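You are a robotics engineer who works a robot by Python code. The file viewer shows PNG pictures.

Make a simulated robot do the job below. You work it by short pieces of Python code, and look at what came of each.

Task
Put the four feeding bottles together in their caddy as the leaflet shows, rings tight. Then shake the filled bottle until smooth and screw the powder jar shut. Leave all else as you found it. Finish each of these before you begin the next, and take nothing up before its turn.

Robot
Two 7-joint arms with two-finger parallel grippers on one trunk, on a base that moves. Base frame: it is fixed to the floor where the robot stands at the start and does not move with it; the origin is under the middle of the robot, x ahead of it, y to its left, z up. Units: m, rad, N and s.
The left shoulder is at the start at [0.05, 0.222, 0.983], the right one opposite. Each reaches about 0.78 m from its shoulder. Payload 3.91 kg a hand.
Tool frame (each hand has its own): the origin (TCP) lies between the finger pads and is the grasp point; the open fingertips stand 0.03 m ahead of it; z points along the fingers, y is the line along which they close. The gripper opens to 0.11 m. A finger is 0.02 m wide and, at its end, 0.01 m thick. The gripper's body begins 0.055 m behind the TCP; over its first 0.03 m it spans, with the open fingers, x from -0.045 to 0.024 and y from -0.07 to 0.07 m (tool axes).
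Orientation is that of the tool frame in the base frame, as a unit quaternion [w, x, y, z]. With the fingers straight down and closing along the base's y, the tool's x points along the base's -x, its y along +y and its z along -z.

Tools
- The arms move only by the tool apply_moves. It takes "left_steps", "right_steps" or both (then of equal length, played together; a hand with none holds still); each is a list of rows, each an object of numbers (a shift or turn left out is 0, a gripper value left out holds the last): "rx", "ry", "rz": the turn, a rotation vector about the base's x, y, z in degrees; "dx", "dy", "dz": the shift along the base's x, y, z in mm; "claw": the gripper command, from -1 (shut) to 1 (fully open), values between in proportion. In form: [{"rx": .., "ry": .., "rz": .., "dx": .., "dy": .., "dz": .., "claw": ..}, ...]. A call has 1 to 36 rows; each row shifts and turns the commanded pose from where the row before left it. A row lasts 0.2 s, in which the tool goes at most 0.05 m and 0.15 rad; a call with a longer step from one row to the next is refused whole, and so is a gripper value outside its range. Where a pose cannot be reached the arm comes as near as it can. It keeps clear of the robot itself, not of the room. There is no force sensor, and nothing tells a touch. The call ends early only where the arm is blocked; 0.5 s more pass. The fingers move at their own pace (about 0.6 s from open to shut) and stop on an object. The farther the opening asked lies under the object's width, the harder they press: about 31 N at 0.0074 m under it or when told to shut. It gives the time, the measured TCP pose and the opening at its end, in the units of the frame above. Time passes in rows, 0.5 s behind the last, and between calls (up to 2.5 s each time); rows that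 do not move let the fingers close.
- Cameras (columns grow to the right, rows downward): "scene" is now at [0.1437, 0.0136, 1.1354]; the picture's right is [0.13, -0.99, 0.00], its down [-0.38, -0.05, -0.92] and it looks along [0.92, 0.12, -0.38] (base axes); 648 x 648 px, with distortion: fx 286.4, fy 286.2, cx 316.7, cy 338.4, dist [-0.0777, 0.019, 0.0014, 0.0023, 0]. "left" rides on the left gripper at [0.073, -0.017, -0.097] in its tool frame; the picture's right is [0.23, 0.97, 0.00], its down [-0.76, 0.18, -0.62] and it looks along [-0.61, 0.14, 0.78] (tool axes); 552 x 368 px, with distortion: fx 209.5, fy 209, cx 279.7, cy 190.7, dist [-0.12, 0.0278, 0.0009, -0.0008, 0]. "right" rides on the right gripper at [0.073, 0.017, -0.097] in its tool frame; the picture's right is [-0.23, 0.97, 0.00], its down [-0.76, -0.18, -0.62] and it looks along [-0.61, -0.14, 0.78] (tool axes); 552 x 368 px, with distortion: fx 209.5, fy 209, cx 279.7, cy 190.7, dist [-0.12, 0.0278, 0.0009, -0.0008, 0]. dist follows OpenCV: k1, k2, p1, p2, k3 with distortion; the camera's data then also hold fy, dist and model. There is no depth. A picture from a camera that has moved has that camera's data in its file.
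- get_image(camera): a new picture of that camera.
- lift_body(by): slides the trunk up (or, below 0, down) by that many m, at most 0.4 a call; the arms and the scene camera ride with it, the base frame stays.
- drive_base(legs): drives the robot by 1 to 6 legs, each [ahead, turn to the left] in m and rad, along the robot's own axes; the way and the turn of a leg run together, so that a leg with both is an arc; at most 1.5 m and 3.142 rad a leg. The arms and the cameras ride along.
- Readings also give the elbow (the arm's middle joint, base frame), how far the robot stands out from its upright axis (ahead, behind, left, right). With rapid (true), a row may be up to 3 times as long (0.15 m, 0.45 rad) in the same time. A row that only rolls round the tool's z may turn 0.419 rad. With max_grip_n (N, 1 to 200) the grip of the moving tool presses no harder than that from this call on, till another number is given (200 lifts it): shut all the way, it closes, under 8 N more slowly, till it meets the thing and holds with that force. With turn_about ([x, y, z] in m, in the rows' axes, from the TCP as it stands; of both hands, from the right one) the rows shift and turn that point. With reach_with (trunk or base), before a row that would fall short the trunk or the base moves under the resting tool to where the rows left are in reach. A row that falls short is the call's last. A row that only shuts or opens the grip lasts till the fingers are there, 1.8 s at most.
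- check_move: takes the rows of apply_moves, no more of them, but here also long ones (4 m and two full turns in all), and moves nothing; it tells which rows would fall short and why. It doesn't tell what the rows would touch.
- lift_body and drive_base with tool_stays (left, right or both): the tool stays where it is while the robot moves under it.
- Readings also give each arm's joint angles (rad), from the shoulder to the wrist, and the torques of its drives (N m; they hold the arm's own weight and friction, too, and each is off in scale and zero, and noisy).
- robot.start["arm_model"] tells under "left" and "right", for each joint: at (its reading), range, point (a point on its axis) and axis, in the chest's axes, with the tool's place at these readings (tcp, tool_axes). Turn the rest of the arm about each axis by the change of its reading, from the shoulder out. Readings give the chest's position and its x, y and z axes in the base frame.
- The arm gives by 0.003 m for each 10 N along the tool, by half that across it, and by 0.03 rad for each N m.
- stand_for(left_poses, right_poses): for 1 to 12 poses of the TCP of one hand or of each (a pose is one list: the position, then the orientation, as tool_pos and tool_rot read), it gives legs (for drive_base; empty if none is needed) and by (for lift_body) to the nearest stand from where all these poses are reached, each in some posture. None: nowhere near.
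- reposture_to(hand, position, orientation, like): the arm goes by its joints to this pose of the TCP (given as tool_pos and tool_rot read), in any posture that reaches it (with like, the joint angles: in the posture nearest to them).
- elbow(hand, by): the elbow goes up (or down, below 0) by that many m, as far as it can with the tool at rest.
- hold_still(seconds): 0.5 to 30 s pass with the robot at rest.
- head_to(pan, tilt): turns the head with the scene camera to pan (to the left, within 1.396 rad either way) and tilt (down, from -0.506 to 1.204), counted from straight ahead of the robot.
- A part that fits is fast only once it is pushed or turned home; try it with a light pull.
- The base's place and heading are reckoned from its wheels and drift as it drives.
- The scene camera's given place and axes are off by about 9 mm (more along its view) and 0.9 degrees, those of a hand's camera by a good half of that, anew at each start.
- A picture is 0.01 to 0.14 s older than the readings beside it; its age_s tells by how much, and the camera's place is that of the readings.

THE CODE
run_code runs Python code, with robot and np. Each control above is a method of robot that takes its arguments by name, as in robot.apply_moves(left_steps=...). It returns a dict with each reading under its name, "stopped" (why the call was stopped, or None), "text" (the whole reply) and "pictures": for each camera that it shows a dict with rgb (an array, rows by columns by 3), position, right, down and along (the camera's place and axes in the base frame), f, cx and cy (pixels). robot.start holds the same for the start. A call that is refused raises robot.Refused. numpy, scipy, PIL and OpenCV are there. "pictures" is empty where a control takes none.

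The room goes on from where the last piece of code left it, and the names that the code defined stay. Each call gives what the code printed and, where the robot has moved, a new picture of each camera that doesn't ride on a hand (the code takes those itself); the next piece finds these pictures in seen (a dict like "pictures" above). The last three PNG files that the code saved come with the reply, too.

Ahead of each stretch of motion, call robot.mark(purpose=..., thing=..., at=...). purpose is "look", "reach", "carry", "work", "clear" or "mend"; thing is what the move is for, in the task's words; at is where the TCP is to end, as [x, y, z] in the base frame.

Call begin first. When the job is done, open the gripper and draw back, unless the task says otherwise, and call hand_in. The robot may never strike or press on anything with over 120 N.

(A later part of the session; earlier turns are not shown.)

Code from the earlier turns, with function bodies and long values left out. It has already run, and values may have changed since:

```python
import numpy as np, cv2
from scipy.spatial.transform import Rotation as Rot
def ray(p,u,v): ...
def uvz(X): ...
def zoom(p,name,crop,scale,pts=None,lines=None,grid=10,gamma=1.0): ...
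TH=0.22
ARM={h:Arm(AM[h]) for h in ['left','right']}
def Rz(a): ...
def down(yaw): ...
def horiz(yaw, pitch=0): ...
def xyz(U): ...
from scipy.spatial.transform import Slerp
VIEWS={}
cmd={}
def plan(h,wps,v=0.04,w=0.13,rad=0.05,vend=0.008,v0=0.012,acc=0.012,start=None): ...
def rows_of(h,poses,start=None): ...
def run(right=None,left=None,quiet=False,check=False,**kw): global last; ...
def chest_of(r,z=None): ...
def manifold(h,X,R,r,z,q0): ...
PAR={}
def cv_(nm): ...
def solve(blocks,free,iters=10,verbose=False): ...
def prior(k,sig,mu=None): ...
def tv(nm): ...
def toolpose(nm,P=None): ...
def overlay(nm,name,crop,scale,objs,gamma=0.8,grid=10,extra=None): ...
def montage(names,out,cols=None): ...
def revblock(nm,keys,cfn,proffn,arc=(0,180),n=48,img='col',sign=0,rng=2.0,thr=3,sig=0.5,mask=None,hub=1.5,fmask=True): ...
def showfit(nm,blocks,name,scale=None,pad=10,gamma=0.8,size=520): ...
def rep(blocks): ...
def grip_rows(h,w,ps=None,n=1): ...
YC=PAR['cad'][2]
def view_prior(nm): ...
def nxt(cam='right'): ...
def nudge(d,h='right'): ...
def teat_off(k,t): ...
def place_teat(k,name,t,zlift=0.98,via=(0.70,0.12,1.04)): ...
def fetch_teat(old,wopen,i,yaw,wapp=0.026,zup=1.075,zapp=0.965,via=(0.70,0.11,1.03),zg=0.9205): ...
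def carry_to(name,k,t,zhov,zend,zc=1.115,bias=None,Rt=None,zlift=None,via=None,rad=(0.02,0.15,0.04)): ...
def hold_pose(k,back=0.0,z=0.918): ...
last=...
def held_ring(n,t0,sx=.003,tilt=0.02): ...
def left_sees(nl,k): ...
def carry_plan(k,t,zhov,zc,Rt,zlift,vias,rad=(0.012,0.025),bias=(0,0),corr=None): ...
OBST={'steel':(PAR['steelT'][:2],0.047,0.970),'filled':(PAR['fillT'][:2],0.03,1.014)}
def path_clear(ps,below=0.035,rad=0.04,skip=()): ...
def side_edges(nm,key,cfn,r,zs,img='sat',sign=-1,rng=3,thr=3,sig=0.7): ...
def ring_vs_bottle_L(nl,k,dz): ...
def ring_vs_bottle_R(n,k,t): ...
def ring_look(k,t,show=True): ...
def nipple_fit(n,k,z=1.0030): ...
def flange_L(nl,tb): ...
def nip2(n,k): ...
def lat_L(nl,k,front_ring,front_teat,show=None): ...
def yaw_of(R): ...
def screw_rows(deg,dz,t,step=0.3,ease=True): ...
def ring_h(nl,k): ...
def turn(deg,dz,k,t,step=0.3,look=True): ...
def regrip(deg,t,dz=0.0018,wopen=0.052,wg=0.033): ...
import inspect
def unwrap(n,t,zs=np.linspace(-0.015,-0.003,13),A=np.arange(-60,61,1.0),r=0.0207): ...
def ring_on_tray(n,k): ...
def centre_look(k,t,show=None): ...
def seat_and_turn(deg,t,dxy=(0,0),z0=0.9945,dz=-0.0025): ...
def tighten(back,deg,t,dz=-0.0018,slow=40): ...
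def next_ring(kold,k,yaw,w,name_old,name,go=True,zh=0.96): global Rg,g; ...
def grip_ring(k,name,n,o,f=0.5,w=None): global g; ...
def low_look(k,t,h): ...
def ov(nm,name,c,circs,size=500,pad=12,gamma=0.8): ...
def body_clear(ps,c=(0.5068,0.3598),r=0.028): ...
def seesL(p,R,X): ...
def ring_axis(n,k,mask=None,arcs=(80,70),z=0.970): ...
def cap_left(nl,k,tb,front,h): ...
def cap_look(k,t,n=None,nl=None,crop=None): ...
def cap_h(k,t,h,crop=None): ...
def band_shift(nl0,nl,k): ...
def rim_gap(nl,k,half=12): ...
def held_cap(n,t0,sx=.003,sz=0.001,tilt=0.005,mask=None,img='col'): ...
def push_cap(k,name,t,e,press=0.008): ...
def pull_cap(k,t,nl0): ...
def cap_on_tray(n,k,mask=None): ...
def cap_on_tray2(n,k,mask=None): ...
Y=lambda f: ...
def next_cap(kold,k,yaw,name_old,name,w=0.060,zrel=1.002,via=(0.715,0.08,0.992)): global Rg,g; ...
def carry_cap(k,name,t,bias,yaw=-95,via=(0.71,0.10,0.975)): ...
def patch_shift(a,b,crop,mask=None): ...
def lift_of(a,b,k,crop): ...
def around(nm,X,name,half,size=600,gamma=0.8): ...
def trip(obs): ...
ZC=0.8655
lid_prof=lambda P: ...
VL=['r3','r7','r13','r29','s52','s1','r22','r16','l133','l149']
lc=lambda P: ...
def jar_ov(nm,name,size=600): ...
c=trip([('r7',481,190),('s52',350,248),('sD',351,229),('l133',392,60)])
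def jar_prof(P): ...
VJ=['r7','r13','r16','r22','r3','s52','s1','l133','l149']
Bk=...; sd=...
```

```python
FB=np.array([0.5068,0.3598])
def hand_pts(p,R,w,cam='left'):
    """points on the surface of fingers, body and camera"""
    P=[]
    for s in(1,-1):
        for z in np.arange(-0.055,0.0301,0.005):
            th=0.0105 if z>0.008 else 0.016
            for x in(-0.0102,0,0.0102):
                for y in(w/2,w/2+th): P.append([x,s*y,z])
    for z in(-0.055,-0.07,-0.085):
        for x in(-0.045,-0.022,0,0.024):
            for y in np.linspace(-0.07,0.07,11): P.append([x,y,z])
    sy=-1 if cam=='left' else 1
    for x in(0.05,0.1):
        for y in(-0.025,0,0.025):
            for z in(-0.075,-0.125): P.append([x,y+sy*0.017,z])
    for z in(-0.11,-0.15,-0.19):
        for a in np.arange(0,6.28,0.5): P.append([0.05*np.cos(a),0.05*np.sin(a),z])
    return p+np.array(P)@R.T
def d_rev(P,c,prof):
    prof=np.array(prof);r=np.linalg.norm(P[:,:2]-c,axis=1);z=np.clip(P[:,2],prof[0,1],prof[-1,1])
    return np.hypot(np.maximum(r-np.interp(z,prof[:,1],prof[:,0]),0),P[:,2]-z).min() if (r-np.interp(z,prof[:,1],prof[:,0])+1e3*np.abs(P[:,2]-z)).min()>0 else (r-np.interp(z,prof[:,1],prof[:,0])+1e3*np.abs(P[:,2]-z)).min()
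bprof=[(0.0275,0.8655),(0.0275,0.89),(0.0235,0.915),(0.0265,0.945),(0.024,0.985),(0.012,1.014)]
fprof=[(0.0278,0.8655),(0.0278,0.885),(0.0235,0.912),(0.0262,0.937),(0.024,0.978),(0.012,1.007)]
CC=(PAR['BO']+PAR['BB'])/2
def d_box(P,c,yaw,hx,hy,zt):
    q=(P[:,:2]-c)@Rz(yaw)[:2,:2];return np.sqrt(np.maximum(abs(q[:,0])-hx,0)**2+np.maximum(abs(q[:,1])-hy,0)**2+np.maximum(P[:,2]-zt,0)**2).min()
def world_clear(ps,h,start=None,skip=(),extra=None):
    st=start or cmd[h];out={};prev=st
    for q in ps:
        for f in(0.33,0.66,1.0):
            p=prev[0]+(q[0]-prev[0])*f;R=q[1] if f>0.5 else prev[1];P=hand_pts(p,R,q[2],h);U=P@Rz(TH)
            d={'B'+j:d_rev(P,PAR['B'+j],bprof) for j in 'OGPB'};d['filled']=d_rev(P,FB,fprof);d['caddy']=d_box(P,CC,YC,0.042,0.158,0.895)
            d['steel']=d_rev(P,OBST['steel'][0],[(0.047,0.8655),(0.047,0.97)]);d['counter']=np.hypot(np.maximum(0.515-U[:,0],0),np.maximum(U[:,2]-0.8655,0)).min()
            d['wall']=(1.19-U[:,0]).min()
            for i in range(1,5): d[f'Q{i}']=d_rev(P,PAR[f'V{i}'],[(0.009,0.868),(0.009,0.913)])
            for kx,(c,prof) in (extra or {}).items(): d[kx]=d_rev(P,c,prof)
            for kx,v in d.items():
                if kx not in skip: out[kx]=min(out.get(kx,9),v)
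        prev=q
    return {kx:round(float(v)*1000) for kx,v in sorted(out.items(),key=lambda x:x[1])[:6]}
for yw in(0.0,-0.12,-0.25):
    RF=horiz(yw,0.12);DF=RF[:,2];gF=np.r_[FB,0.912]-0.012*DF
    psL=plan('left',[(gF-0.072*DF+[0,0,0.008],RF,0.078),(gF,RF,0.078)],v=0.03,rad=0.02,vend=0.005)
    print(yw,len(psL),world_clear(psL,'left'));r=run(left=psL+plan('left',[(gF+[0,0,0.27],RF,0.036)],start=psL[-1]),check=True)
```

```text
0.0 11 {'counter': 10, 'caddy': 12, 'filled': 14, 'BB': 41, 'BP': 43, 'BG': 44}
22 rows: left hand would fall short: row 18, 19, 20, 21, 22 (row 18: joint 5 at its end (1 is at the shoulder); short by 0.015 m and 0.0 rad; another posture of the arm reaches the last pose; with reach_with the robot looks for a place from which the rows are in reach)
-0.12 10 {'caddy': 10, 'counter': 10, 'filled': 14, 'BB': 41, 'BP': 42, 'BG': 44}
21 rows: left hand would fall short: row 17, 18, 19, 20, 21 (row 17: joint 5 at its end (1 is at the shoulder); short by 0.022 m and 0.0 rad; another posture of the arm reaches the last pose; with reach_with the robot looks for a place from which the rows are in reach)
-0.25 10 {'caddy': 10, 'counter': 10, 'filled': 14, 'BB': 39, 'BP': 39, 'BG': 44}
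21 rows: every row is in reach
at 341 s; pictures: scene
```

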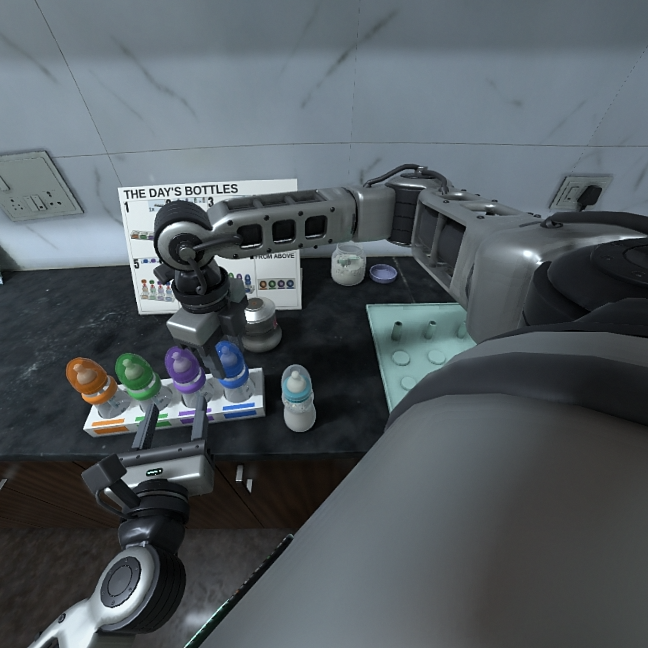

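```python
def sim(h,ps,q0=None,chest=None,center=0.0):
    c,C=chest or chest_of(last);q=np.array(q0 if q0 is not None else last[h+'_joint angles'],float);Q=[];E=[];El=[]
    for p,R,*_ in ps:
        q,e=ARM[h].ik(C.T@(p-c),C.T@R,q,40,center);Q.append(q.copy());E.append(e);El.append(c+C@ARM[h].fk(q,True)[2][3])
    return np.array(Q),np.array(E),np.array(El)
np.set_printoptions(linewidth=200)
for yw in(-0.25,-0.35):
    RF=horiz(yw,0.12);DF=RF[:,2];gF=np.r_[FB,0.912]-0.012*DF
    psL=plan('left',[(gF-0.072*DF+[0,0,0.008],RF,0.078),(gF,RF,0.078)],v=0.03,rad=0.02,vend=0.005)
    up=[[gF+[0,0,z],RF,0.036] for z in np.arange(0.03,0.28,0.03)]
    Q,E,El=sim('left',psL+up);print(yw,world_clear(psL,'left'))
    for q,e,el,p in list(zip(Q,E,El,psL+up))[len(psL)-1:]: print(p[0].round(3),q.round(2),round(e,4),el.round(2))
```

```text
-0.25 {'caddy': 10, 'counter': 10, 'filled': 14, 'BB': 39, 'BP': 39, 'BG': 44}
[0.495 0.363 0.913] [ 0.6   0.21 -1.63  1.69  2.21  0.33  1.56] 0.0 [0.07 0.56 0.98]
[0.495 0.363 0.943] [ 0.71  0.21 -1.69  1.78  2.37  0.43  1.49] 0.0 [0.08 0.58 1.  ]
[0.495 0.363 0.973] [ 0.81  0.21 -1.72  1.87  2.51  0.51  1.44] 0.0 [0.09 0.6  1.02]
[0.495 0.363 1.003] [ 0.9   0.21 -1.73  1.95  2.62  0.58  1.41] 0.0 [0.11 0.61 1.04]
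[0.495 0.363 1.033] [ 0.99  0.2  -1.73  2.01  2.73  0.65  1.38] 0.0 [0.12 0.62 1.06]
[0.495 0.363 1.063] [ 1.07  0.19 -1.71  2.07  2.84  0.7   1.36] 0.0 [0.13 0.63 1.08]
[0.495 0.363 1.093] [ 1.3   0.15 -1.79  2.12  2.86  0.79  1.55] 0.0019 [0.15 0.65 1.14]
[0.495 0.363 1.123] [ 1.61  0.08 -1.91  2.16  2.86  0.87  1.86] 0.0059 [0.17 0.65 1.23]
[0.495 0.363 1.153] [ 1.95 -0.01 -2.02  2.19  2.86  0.91  2.21] 0.0094 [0.19 0.62 1.33]
[0.495 0.363 1.183] [ 2.28 -0.1  -2.1   2.2   2.86  0.92  2.56] 0.0091 [0.18 0.56 1.41]
-0.35 {'caddy': 10, 'counter': 10, 'filled': 14, 'BP': 35, 'BB': 38, 'BG': 43}
[0.496 0.364 0.913] [ 0.61  0.22 -1.59  1.66  2.18  0.18  1.6 ] 0.0 [0.07 0.56 0.99]
[0.496 0.364 0.943] [ 0.76  0.23 -1.7   1.76  2.33  0.31  1.58] 0.0 [0.09 0.59 1.01]
[0.496 0.364 0.973] [ 0.89  0.23 -1.76  1.84  2.46  0.39  1.56] 0.0 [0.1  0.61 1.04]
[0.496 0.364 1.003] [ 0.99  0.22 -1.78  1.92  2.58  0.46  1.54] 0.0 [0.11 0.63 1.06]
[0.496 0.364 1.033] [ 1.09  0.21 -1.79  1.99  2.69  0.52  1.52] 0.0 [0.12 0.64 1.09]
[0.496 0.364 1.063] [ 1.19  0.2  -1.78  2.05  2.79  0.57  1.52] 0.0 [0.13 0.65 1.12]
[0.496 0.364 1.093] [ 1.32  0.19 -1.79  2.09  2.86  0.62  1.57] 0.0 [0.14 0.65 1.15]
[0.496 0.364 1.123] [ 1.55  0.15 -1.86  2.13  2.86  0.68  1.79] 0.0003 [0.16 0.66 1.22]
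[0.496 0.364 1.153] [ 1.78  0.11 -1.92  2.16  2.86  0.71  2.03] 0.0004 [0.16 0.65 1.28]
[0.496 0.364 1.183] [ 2.    0.08 -1.96  2.17  2.86  0.72  2.25] 0.0004 [0.16 0.63 1.35]
at 341 s; pictures: none, as the robot has not moved
```

```python
yw=-0.30;RF=horiz(yw,0.12);DF=RF[:,2];gF=np.r_[FB,0.912]-0.012*DF
psL=plan('left',[(gF-0.072*DF+[0,0,0.008],RF,0.078),(gF,RF,0.078)],v=0.03,rad=0.02,vend=0.005)
LO=[gF+[0,0,0.075],horiz(yw,0.06),0.036];HI=[gF+[0,0,0.222],horiz(yw,-0.20),0.036]
seg=lambda a,b,n:[[a[0]+(b[0]-a[0])*f,Slerp([0,1],Rot.from_matrix([a[1],b[1]]))(f).as_matrix(),b[2]] for f in np.linspace(0,1,n+1)[1:]]
test=psL+seg(psL[-1],LO,3)+seg(LO,HI,4)+seg(HI,LO,4)+seg(LO,HI,4)
Q,E,El=sim('left',test);print(world_clear(test,'left',skip=('filled',)),world_clear(psL,'left'))
for q,e,el,p in list(zip(Q,E,El,test))[len(psL)-1:]: print(p[0].round(3),q.round(2),round(e,4),el.round(2))
c=cmd['right'][0];R0=cmd['right'][1]
p0=[[np.r_[c[:2],1.0003],R0,cmd['right'][2]],[np.r_[c[:2],1.0003],R0,0.062]]
WAIT=xyz([0.76,0.06,1.05])
psR=plan('right',[(np.r_[c[:2],1.075],None,0.062),(xyz([0.72,0.26,1.075]),down(np.radians(-68)),0.08),(WAIT,down(np.radians(-25)),0.092)],v=0.045,rad=[0.022,0.15],start=p0[-1])
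print(len(psR),len(psL),world_clear(psR[2:],'right',start=psR[1]))
Q,E,El=sim('right',psR);print(Q[-1].round(2),El[-1].round(2))
r=run(right=p0+psR,left=[cmd['left']]*2+test,check=True)
```

```text
{'caddy': 10, 'counter': 10, 'BP': 37, 'BB': 38, 'BG': 44, 'BO': 97} {'caddy': 10, 'counter': 10, 'filled': 14, 'BP': 37, 'BB': 38, 'BG': 44}
[0.495 0.363 0.913] [ 0.61  0.22 -1.61  1.67  2.2   0.26  1.58] 0.0 [0.07 0.56 0.99]
[0.495 0.363 0.938] [ 0.68  0.23 -1.65  1.74  2.28  0.32  1.55] 0.0 [0.08 0.58 1.  ]
[0.495 0.363 0.963] [ 0.74  0.23 -1.67  1.81  2.35  0.38  1.53] 0.0 [0.08 0.59 1.01]
[0.495 0.363 0.988] [ 0.8   0.23 -1.69  1.87  2.42  0.42  1.51] 0.0 [0.09 0.6  1.02]
[0.495 0.363 1.025] [ 0.83  0.23 -1.65  1.93  2.43  0.44  1.51] 0.0 [0.09 0.6  1.03]
[0.495 0.363 1.062] [ 0.86  0.23 -1.62  1.99  2.44  0.47  1.51] 0.0 [0.1  0.61 1.04]
[0.495 0.363 1.099] [ 0.89  0.22 -1.58  2.04  2.46  0.49  1.51] 0.0 [0.1  0.61 1.04]
[0.495 0.363 1.135] [ 0.92  0.2  -1.54  2.07  2.48  0.51  1.52] 0.0 [0.11 0.62 1.05]
[0.495 0.363 1.099] [ 0.89  0.22 -1.58  2.04  2.46  0.49  1.51] 0.0 [0.1  0.61 1.04]
[0.495 0.363 1.062] [ 0.86  0.23 -1.62  1.99  2.44  0.47  1.51] 0.0 [0.1  0.61 1.04]
[0.495 0.363 1.025] [ 0.83  0.23 -1.66  1.93  2.43  0.45  1.51] 0.0 [0.09 0.6  1.03]
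[0.495 0.363 0.988] [ 0.8   0.23 -1.69  1.87  2.42  0.42  1.51] 0.0 [0.09 0.6  1.02]
[0.495 0.363 1.025] [ 0.83  0.23 -1.66  1.93  2.43  0.45  1.51] 0.0 [0.09 0.6  1.03]
[0.495 0.363 1.062] [ 0.86  0.23 -1.62  1.99  2.44  0.47  1.51] 0.0 [0.1  0.61 1.04]
[0.495 0.363 1.099] [ 0.89  0.22 -1.58  2.04  2.46  0.49  1.51] 0.0 [0.1  0.61 1.04]
[0.495 0.363 1.135] [ 0.93  0.2  -1.54  2.07  2.48  0.51  1.52] 0.0 [0.11 0.62 1.05]
16 11 {'BB': 19, 'BP': 43, 'filled': 71, 'steel': 73, 'Q1': 108, 'BG': 112}
[ 1.35  1.73 -1.34  1.97 -1.53  1.57 -1.48] [ 0.61 -0.04  1.24]
28 rows: every row is in reach
at 341 s; pictures: scene
```

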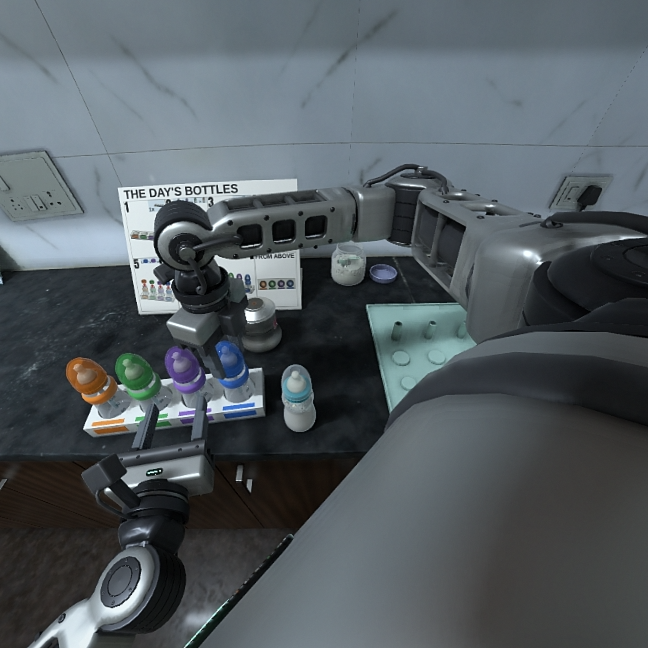

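```python
robot.mark(purpose="clear",thing="blue cap",at=[float(v) for v in WAIT])
r=run(right=p0,quiet=True)
nl=nxt('left');gaps=[rim_gap(nl,j) for j in 'OGPB'];zoom(VIEWS[nl],'caps.png',(40,0,460,240),3)
assert max(gaps)<0.0085
robot.mark(purpose="reach",thing="filled bottle",at=[float(v) for v in gF])
r=run(right=psR,left=[cmd['left']]*4+psL)
nl=nxt('left');ns=nxt('scene')
overlay(nl,'r.png',(150,0,430,270),3.5,[(np.r_[FB,0.8655],[(0.0262,0.071),(0.0206,0.0855)])])
```

```text
l189 ring bottom -11.4 cap rim -3.6 visible ring 7.8
l189 ring bottom -11.6 cap rim -4.0 visible ring 7.6
l189 ring bottom -11.2 cap rim -3.6 visible ring 7.6
l189 ring bottom -12.0 cap rim -3.6 visible ring 8.4
t=345.4 right pos [0.7277 0.2216 1.0478] err mm [-0.9 -2.8 -2.2] deg [ 0.11 -0.02  0.18] w 0.0917
   q [ 1.31  1.75 -1.3   1.99 -1.52  1.57 -1.48] tau [ 8.4   2.25  7.58 -0.98  0.    0.21  0.18] elb [ 0.61 -0.04  1.24] chest z 1.2245
t=345.4 left pos [0.4947 0.3637 0.9124] err mm [-0.7  0.4 -1. ] deg [0.04 0.01 0.16] w 0.0785
   q [ 0.61  0.22 -1.62  1.7   2.25  0.28  1.53] tau [ 7.75 -3.99  4.17  4.65 -0.42 -0.2   0.03] elb [0.07 0.56 0.99] chest z 1.2245
at 345 s; pictures: scene, caps.png, r.png
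```

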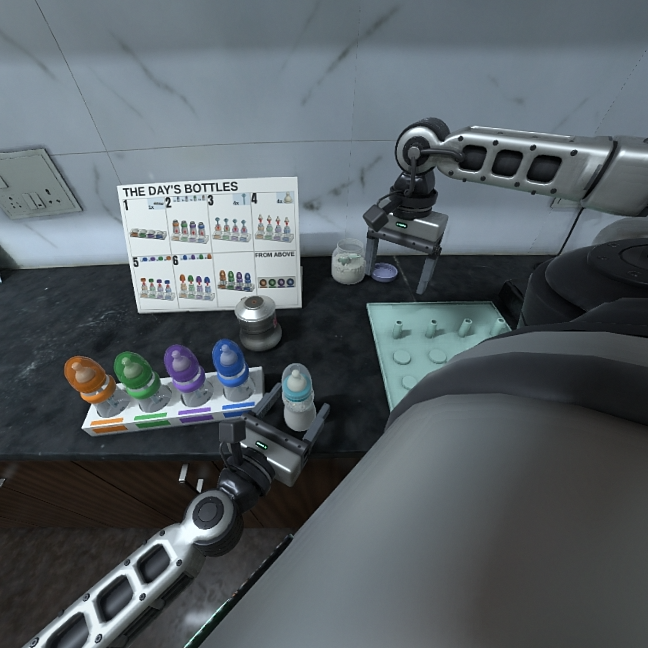

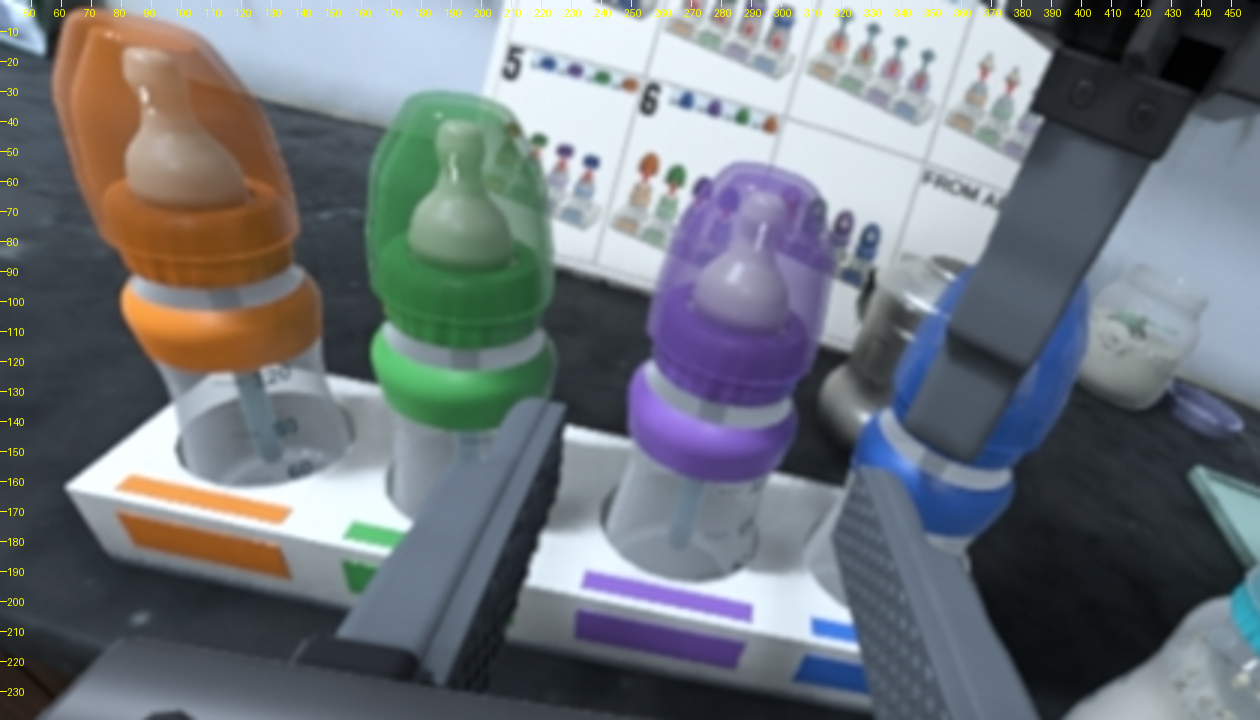

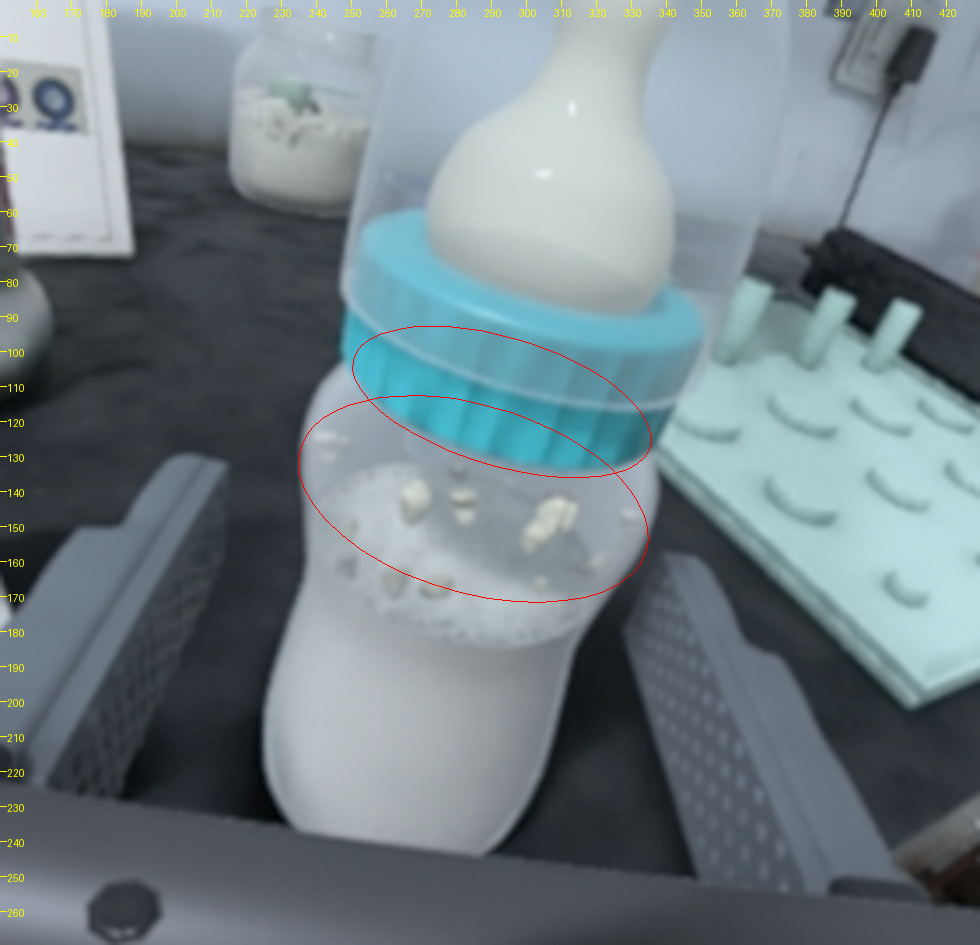

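```python
nl_before=nl
r=run(left=grip_rows('left',0.034));assert 0.042<r['left_width']<0.051
GF=[cmd['left'][0].copy(),cmd['left'][1].copy(),0.034];LO[2]=HI[2]=0.034
nl_held=nxt('left')
robot.mark(purpose="work",thing="filled bottle (shake)",at=[float(v) for v in LO[0]])
up=[[GF[0]+[0,0,0.012],GF[1],0.034]];up+=seg(up[0],LO,2)
ps=up+[HI,LO]*10
r=run(left=ps,rapid=True)
nl=nxt('left')
zoom(VIEWS[nl_held],'a.png',(205,50,365,250),4.5);zoom(VIEWS[nl],'b.png',(205,50,365,250),4.5);montage(['a.png','b.png'],'r.png')
```

```text
t=345.9 left pos [0.4946 0.3635 0.9126] err mm [-0.8  0.2 -0.8] deg [ 0.03  0.01 -0.  ] w 0.0489
   q [ 0.61  0.22 -1.61  1.7   2.24  0.28  1.53] tau [ 8.2  -3.55  4.3   4.65 -0.49 -0.11  0.  ] elb [0.07 0.56 0.99] chest z 1.2248
t=351.3 left pos [0.4949 0.3745 0.9893] err mm [-0.5 11.2  0.9] deg [ 0.12 -0.09 -0.07] w 0.0478
   q [ 0.8   0.26 -1.66  1.87  2.43  0.39  1.5 ] tau [ 9.63 -3.65  5.25  4.91 -0.61 -0.19  0.  ] elb [0.08 0.6  1.02] chest z 1.228
at 351 s; pictures: scene, r.png
```

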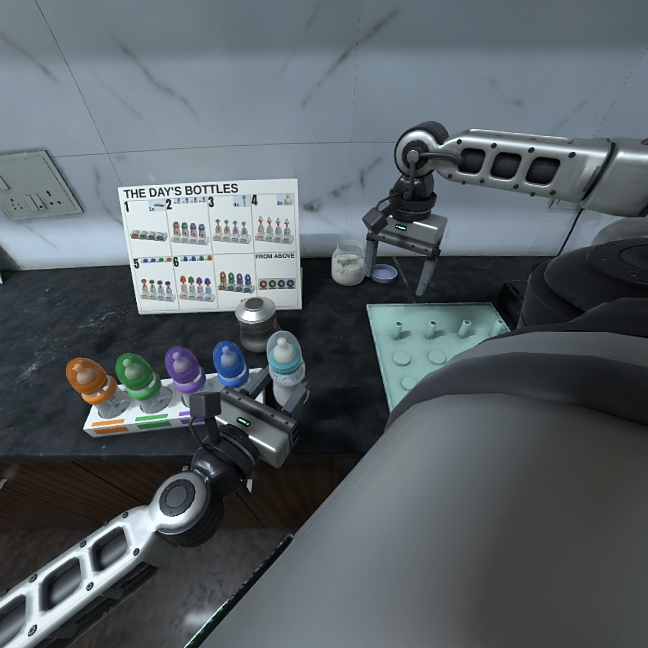

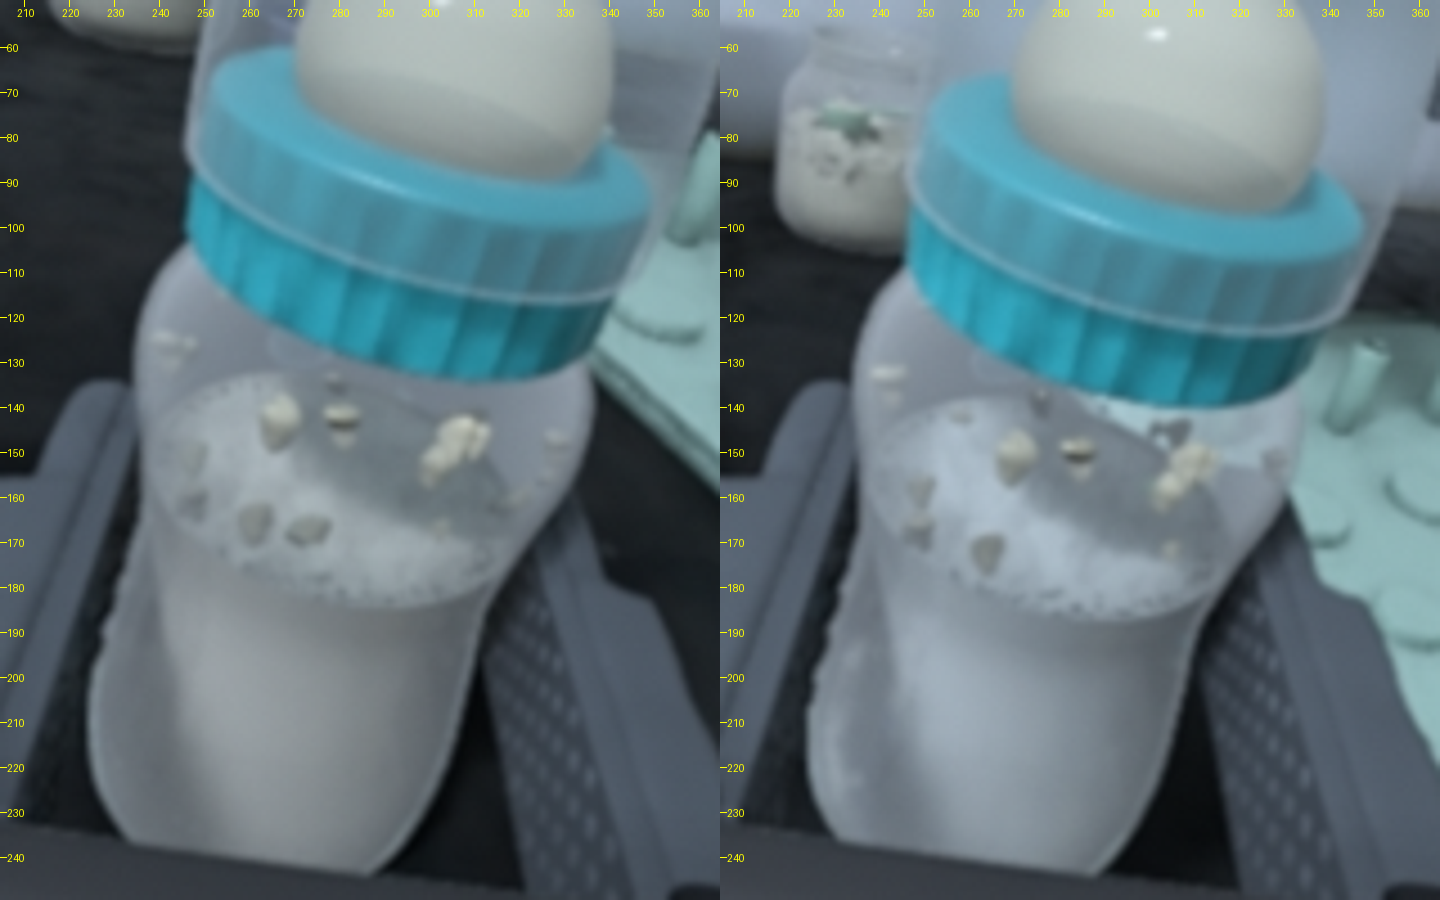

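```python
print(last['text'])
g_=robot.get_image(camera='left');print(g_['text'][:900])
print(cmd['left'])
```

```text
t: 351.3
left_tool_pos: [0.4949, 0.3745, 0.9893]
left_tool_rot: [0.102, 0.719, -0.11, 0.678]
left_width: 0.0478
left_joint angles: [0.796, 0.257, -1.662, 1.874, 2.431, 0.393, 1.496]
left_joint torques: [9.63, -3.65, 5.25, 4.91, -0.61, -0.19, 0.0]
left_elbow: [0.0829, 0.6048, 1.0211]
right_tool_pos: [0.7279, 0.2218, 1.0475]
right_tool_rot: [0.0, 0.216, 0.976, 0.0]
right_width: 0.0917
right_joint angles: [1.309, 1.747, -1.311, 1.986, -1.529, 1.553, -1.484]
right_joint torques: [7.92, 2.6, 7.39, -1.25, -0.03, 0.16, 0.12]
right_elbow: [0.6087, -0.0409, 1.2423]
left joints allow a turn about the tool's z of: [5.585, -2.094]
trunk travel left (down, up): [-0.47, 0.013]
robot x, y, heading: [0.1698, 0.2322, 0.976]
stands out: [0.366, 0.293, 0.329, 0.574]
chest position: [0.1695, 0.2332, 1.228]
chest axes: [[0.5597, 0.8287, -0.0001], [-0.8287, 0.5597, 0.0001], [0.0001, 0.0, 1.0]]
head pan, tilt: [-0.799, 0.799]
taken
[array([0.4954, 0.3633, 0.9884]), array([[ 0.0573, -0.2955,  0.9536],
       [-0.0177, -0.9553, -0.295 ],
       [ 0.9982,  0.    , -0.06  ]]), 0.034]
at 351 s; pictures: none, as the robot has not moved
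```

```python
n2=nxt('left');print(toolpose(n2)[0],toolpose(nl)[0],toolpose(nl_held)[0]);print({k:v for k,v in g_.items() if k not in('pictures','text')})
print(rows_of('left',[HI,LO]))
```

```text
[0.4962 0.3746 0.9901] [0.4962 0.3746 0.9901] [0.4961 0.3634 0.9143]
{'stopped': None, 'taken': ''}
[{'dx': 0.0, 'dy': 0.0, 'dz': 147.00000000000014, 'rx': -4.402335756657446, 'ry': -14.231554698853154, 'rz': 7.036473439037984e-16, 'claw': -0.3818181818181817}, {'dx': 0.0, 'dy': 0.0, 'dz': -147.00000000000014, 'rx': 4.402335756657446, 'ry': 14.231554698853154, 'rz': -7.036473439037984e-16, 'claw': -0.3818181818181817}]
at 351 s; pictures: none, as the robot has not moved
```

```python
nl1=nl
ps=[HI,HI,LO,LO]*8
r=run(left=ps,rapid=True)
nl=nxt('left')
zoom(VIEWS[nl1],'a.png',(205,50,365,250),4.5);zoom(VIEWS[nl],'b.png',(205,50,365,250),4.5);montage(['a.png','b.png'],'r.png')
```

```text
t=358.4 left pos [0.4934 0.3648 0.9888] err mm [-2.   1.5  0.4] deg [ 0.21 -0.03 -0.14] w 0.0478
   q [ 0.82  0.24 -1.7   1.89  2.42  0.44  1.52] tau [10.13 -3.64  5.21  4.96 -0.54 -0.06 -0.03] elb [0.09 0.6  1.02] chest z 1.2267
at 358 s; pictures: scene, r.png
```

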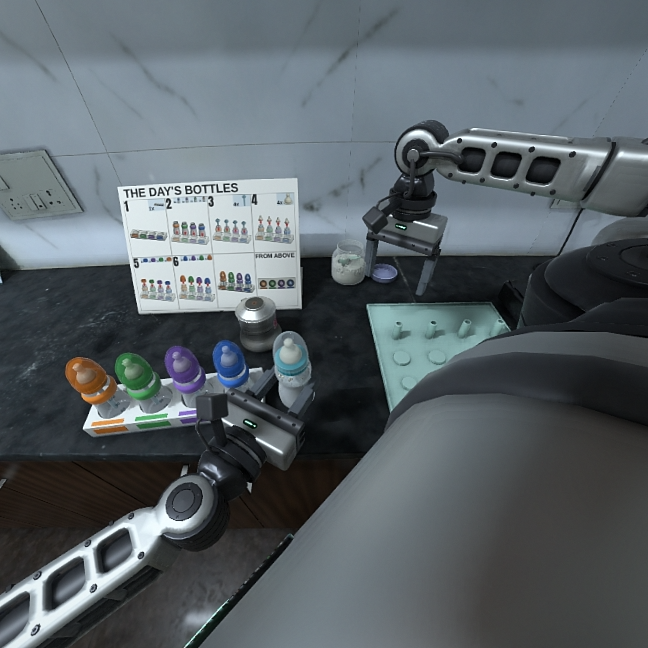

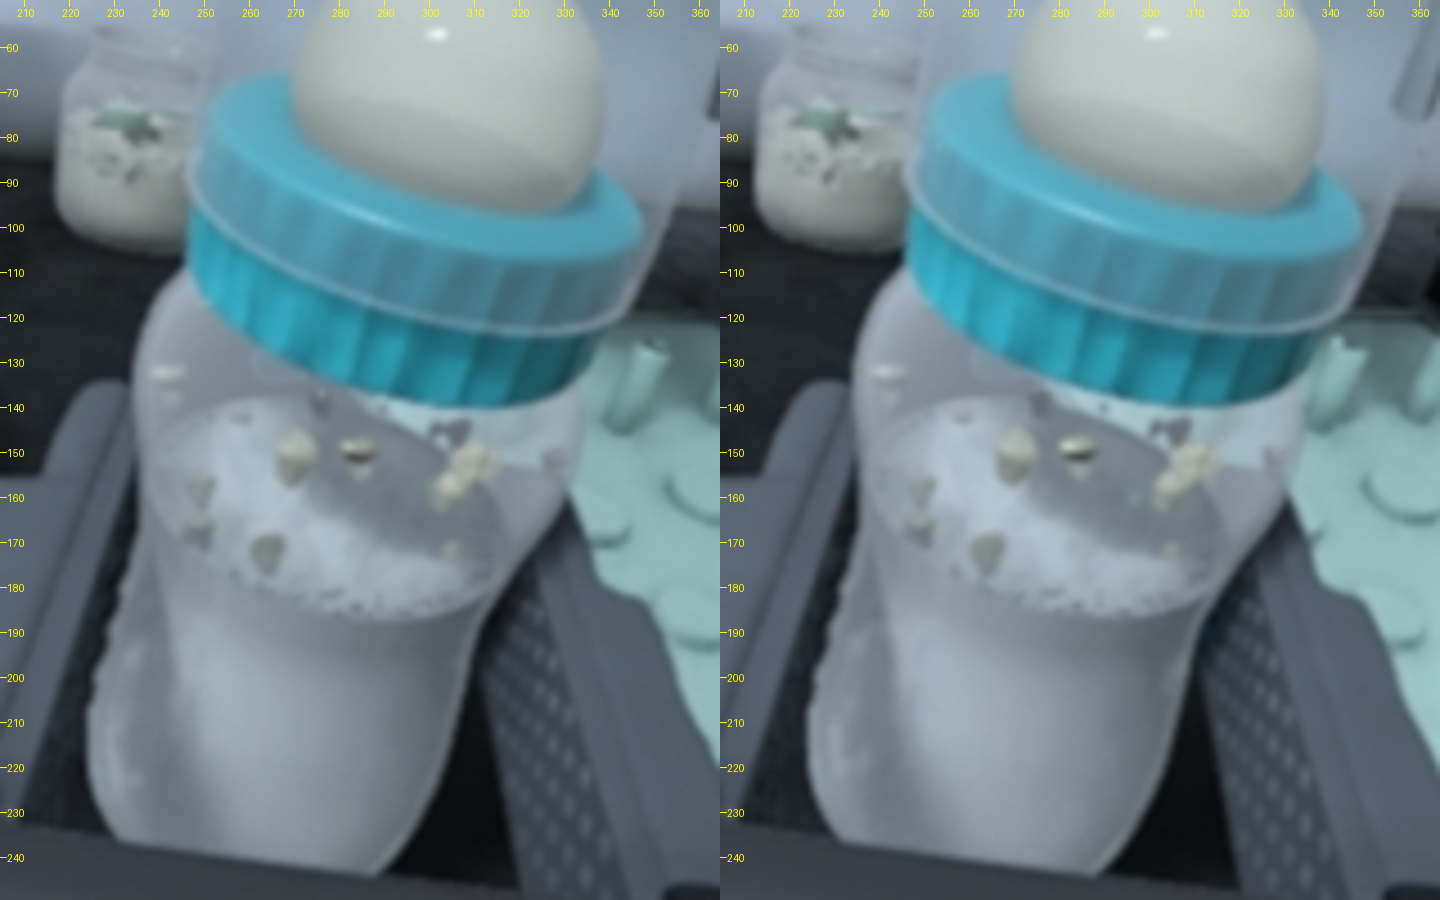

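```python
def roll(R,a): return R@Rz(a)
for yw2,sw in[(-0.30,0.0),(-0.45,0.0),(-0.45,0.1)]:
    RS=roll(horiz(yw2,-0.10),np.pi/2);ax=-RS[:,0];cS=np.array([0.50,0.44,1.13])
    A_=[cS-0.074*ax,Rz(-sw)@RS,0.034];B_=[cS+0.074*ax,Rz(sw)@RS,0.034]
    toS=plan('left',[(LO[0]+[0,0,0.06],roll(horiz(yw,-0.03),0.45)),(A_[0],A_[1])],v=0.045,w=0.14,rad=0.04)
    test=toS+seg(A_,B_,4)+seg(B_,A_,4)+seg(A_,B_,4)
    Q,E,El=sim('left',test);print(yw2,sw,len(toS),world_clear(test,'left',skip=('filled',)))
    for i in[len(toS)-1,len(toS)+3,len(toS)+7,len(toS)+11]: print(test[i][0].round(3),Q[i].round(2),round(E[i],4),El[i].round(2))
    r=run(left=test,check=True)
```

```text
-0.3 0.0 16 {'BP': 42, 'BB': 46, 'BG': 50, 'caddy': 63, 'counter': 83, 'BO': 110}
[0.478 0.369 1.13 ] [ 1.53  0.14 -1.99  2.17  2.45  0.9   0.51] 0.0 [0.16 0.66 1.21]
[0.522 0.511 1.13 ] [ 1.46  0.39 -1.84  1.84  1.92  0.42  1.05] 0.0 [0.09 0.68 1.19]
[0.478 0.369 1.13 ] [ 1.51  0.15 -1.97  2.17  2.45  0.88  0.48] 0.0 [0.16 0.66 1.2 ]
[0.522 0.511 1.13 ] [ 1.43  0.4  -1.8   1.84  1.92  0.39  1.02] 0.0 [0.09 0.68 1.18]
28 rows: every row is in reach
-0.45 0.0 16 {'BP': 40, 'BG': 45, 'BB': 46, 'caddy': 63, 'counter': 83, 'BO': 108}
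[0.468 0.373 1.13 ] [ 1.51  0.25 -1.96  2.15  2.26  0.66  0.66] 0.0 [0.13 0.67 1.2 ]
[0.532 0.507 1.13 ] [ 1.45  0.36 -1.81  1.71  1.31  0.36  1.67] 0.0 [0.1  0.68 1.19]
[0.468 0.373 1.13 ] [ 1.42  0.28 -1.88  2.15  2.29  0.59  0.55] 0.0 [0.12 0.67 1.18]
[0.532 0.507 1.13 ] [ 1.42  0.36 -1.77  1.71  1.26  0.33  1.7 ] 0.0 [0.1  0.68 1.18]
28 rows: every row is in reach
-0.45 0.1 16 {'BP': 41, 'BB': 46, 'BG': 49, 'caddy': 63, 'counter': 83, 'BO': 112}
[0.468 0.373 1.13 ] [ 1.46  0.3  -1.9   2.11  2.08  0.48  0.8 ] 0.0 [0.12 0.68 1.19]
[0.532 0.507 1.13 ] [ 1.38  0.37 -1.73  1.78  1.73  0.31  1.19] 0.0 [0.09 0.68 1.17]
[0.468 0.373 1.13 ] [ 1.43  0.3  -1.88  2.11  2.09  0.46  0.78] 0.0 [0.11 0.68 1.18]
[0.532 0.507 1.13 ] [ 1.34  0.38 -1.69  1.78  1.72  0.27  1.17] 0.0 [0.09 0.68 1.16]
28 rows: every row is in reach
at 358 s; pictures: scene
```

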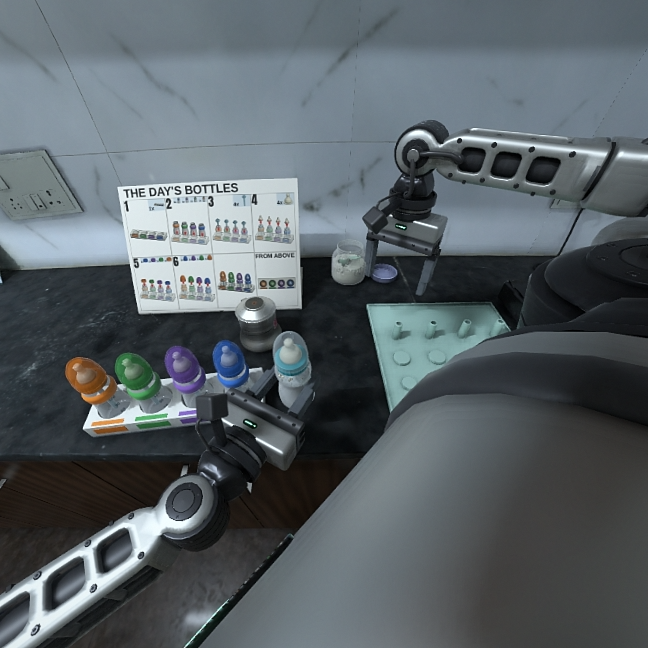

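```python
yw2,sw=-0.38,0.17
RS=roll(horiz(yw2,-0.10),np.pi/2);ax=-RS[:,0];cS=np.array([0.50,0.44,1.13])
A_=[cS-0.074*ax,Rz(-sw)@RS,0.034];B_=[cS+0.074*ax,Rz(sw)@RS,0.034]
toS=plan('left',[(LO[0]+[0,0,0.07],roll(horiz(yw,-0.03),0.45)),(A_[0],A_[1])],v=0.05,w=0.28,rad=0.04,v0=0.03,vend=0.03,acc=0.03)
ps=toS+[B_,A_]*12+[A_];print(len(toS),len(ps),world_clear(toS+seg(A_,B_,3),'left',skip=('filled',)))
ck=robot.check_move(left_steps=rows_of('left',ps[:len(toS)+4]));print(ck['text']);assert 'every row' in ck['text']
robot.mark(purpose="work",thing="filled bottle (shake)",at=[float(v) for v in A_[0]])
nl1=nl;r=run(left=ps,rapid=True)
nl=nxt('left')
zoom(VIEWS[nl1],'a.png',(205,50,365,250),4.5);zoom(VIEWS[nl],'b.png',(205,50,365,250),4.5);montage(['a.png','b.png'],'r.png')
```

```text
7 32 {'BP': 42, 'BB': 46, 'BG': 55, 'caddy': 68, 'counter': 89, 'BO': 117}
every row is in reach
t=365.2 left pos [0.4686 0.3702 1.1261] err mm [-4.  -1.1 -3.9] deg [-0.11  0.16 -0.21] w 0.0465
   q [ 1.44  0.29 -1.9   2.1   2.07  0.48  0.8 ] tau [11.41 -0.66  6.56  1.47 -0.34  0.99 -0.01] elb [0.12 0.67 1.18] chest z 1.2267
at 365 s; pictures: scene, r.png
```

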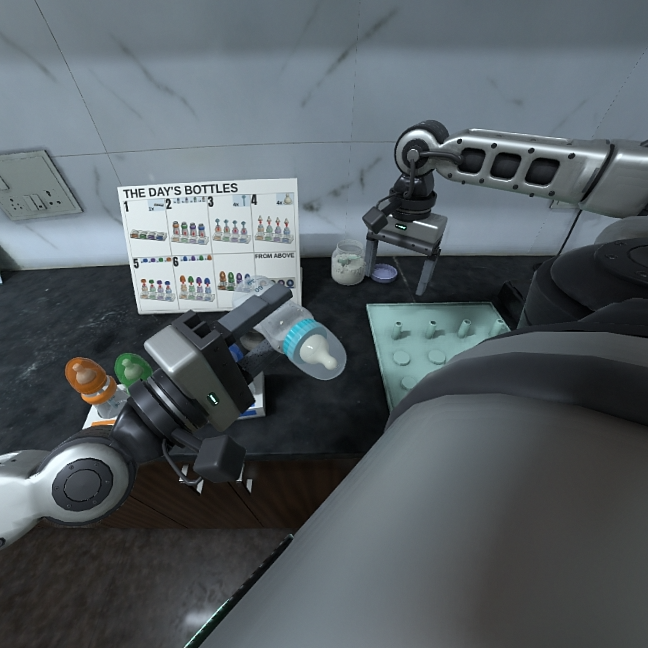

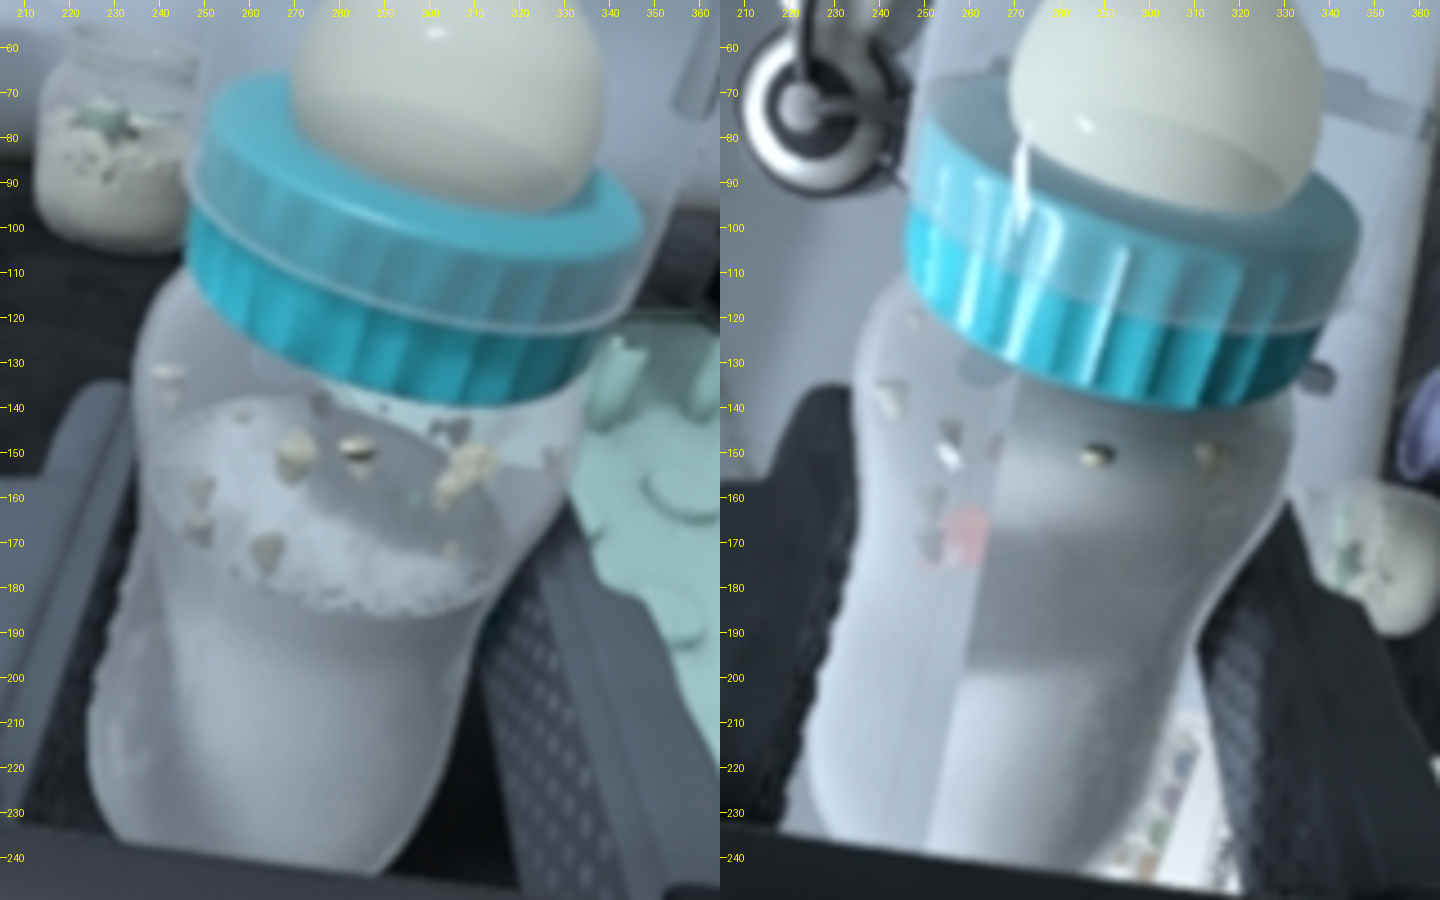

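```python
nl1=nl;r=run(left=[B_,A_]*17+[A_],rapid=True)
nl=nxt('left');ns=nxt('scene')
zoom(VIEWS[nl1],'a.png',(205,50,365,250),4.5);zoom(VIEWS[nl],'b.png',(205,50,365,250),4.5);montage(['a.png','b.png'],'r.png')
zoom(VIEWS[ns],'s.png',(220,260,360,390),6)
```

```text
Traceback (most recent call last):
  File "code189", line 1, in <module>
    nl1=nl;r=run(left=[B_,A_]*17+[A_],rapid=True)
             ~~~^^^^^^^^^^^^^^^^^^^^^^^^^^^^^^^^^
  File "code18", line 70, in run
    r=robot.apply_moves(**{h+'_steps':rows_of(h,s[i:i+36]) for h,s in seq.items()},**kw)
Refused: row 28 steps farther than a row can; nothing moved
at 365 s; pictures: scene
```

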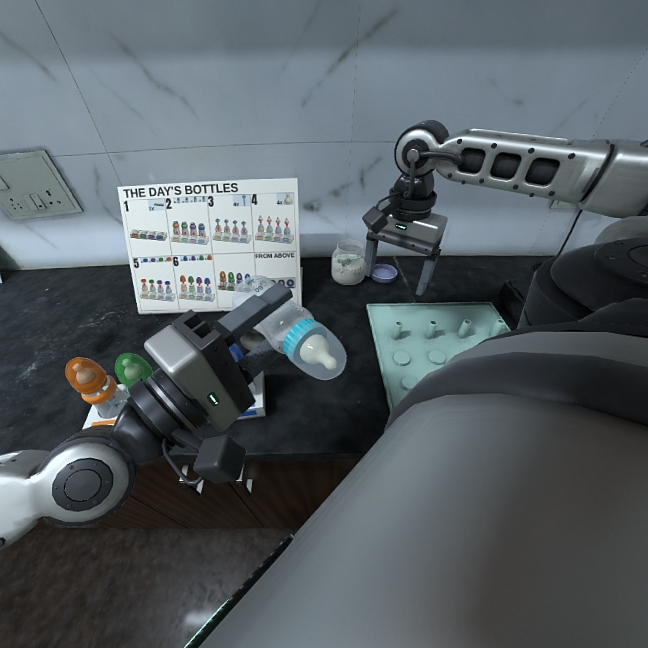

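```python
r=run(left=[B_,A_]*13+[A_],rapid=True)
nl=nxt('left');ns=nxt('scene')
zoom(VIEWS[nl1],'a.png',(205,50,365,250),4.5);zoom(VIEWS[nl],'b.png',(205,50,365,250),4.5);montage(['a.png','b.png'],'r.png')
zoom(VIEWS[ns],'s.png',(220,260,360,390),6)
```

```text
t=371.4 left pos [0.4737 0.3701 1.1311] err mm [ 1.1 -1.2  1.1] deg [-0.23  0.2   0.03] w 0.0465
   q [ 1.44  0.28 -1.88  2.1   2.1   0.48  0.78] tau [11.35 -0.84  6.33  1.28 -0.39  0.97 -0.02] elb [0.12 0.67 1.18] chest z 1.2265
at 371 s; pictures: scene, r.png, s.png
```

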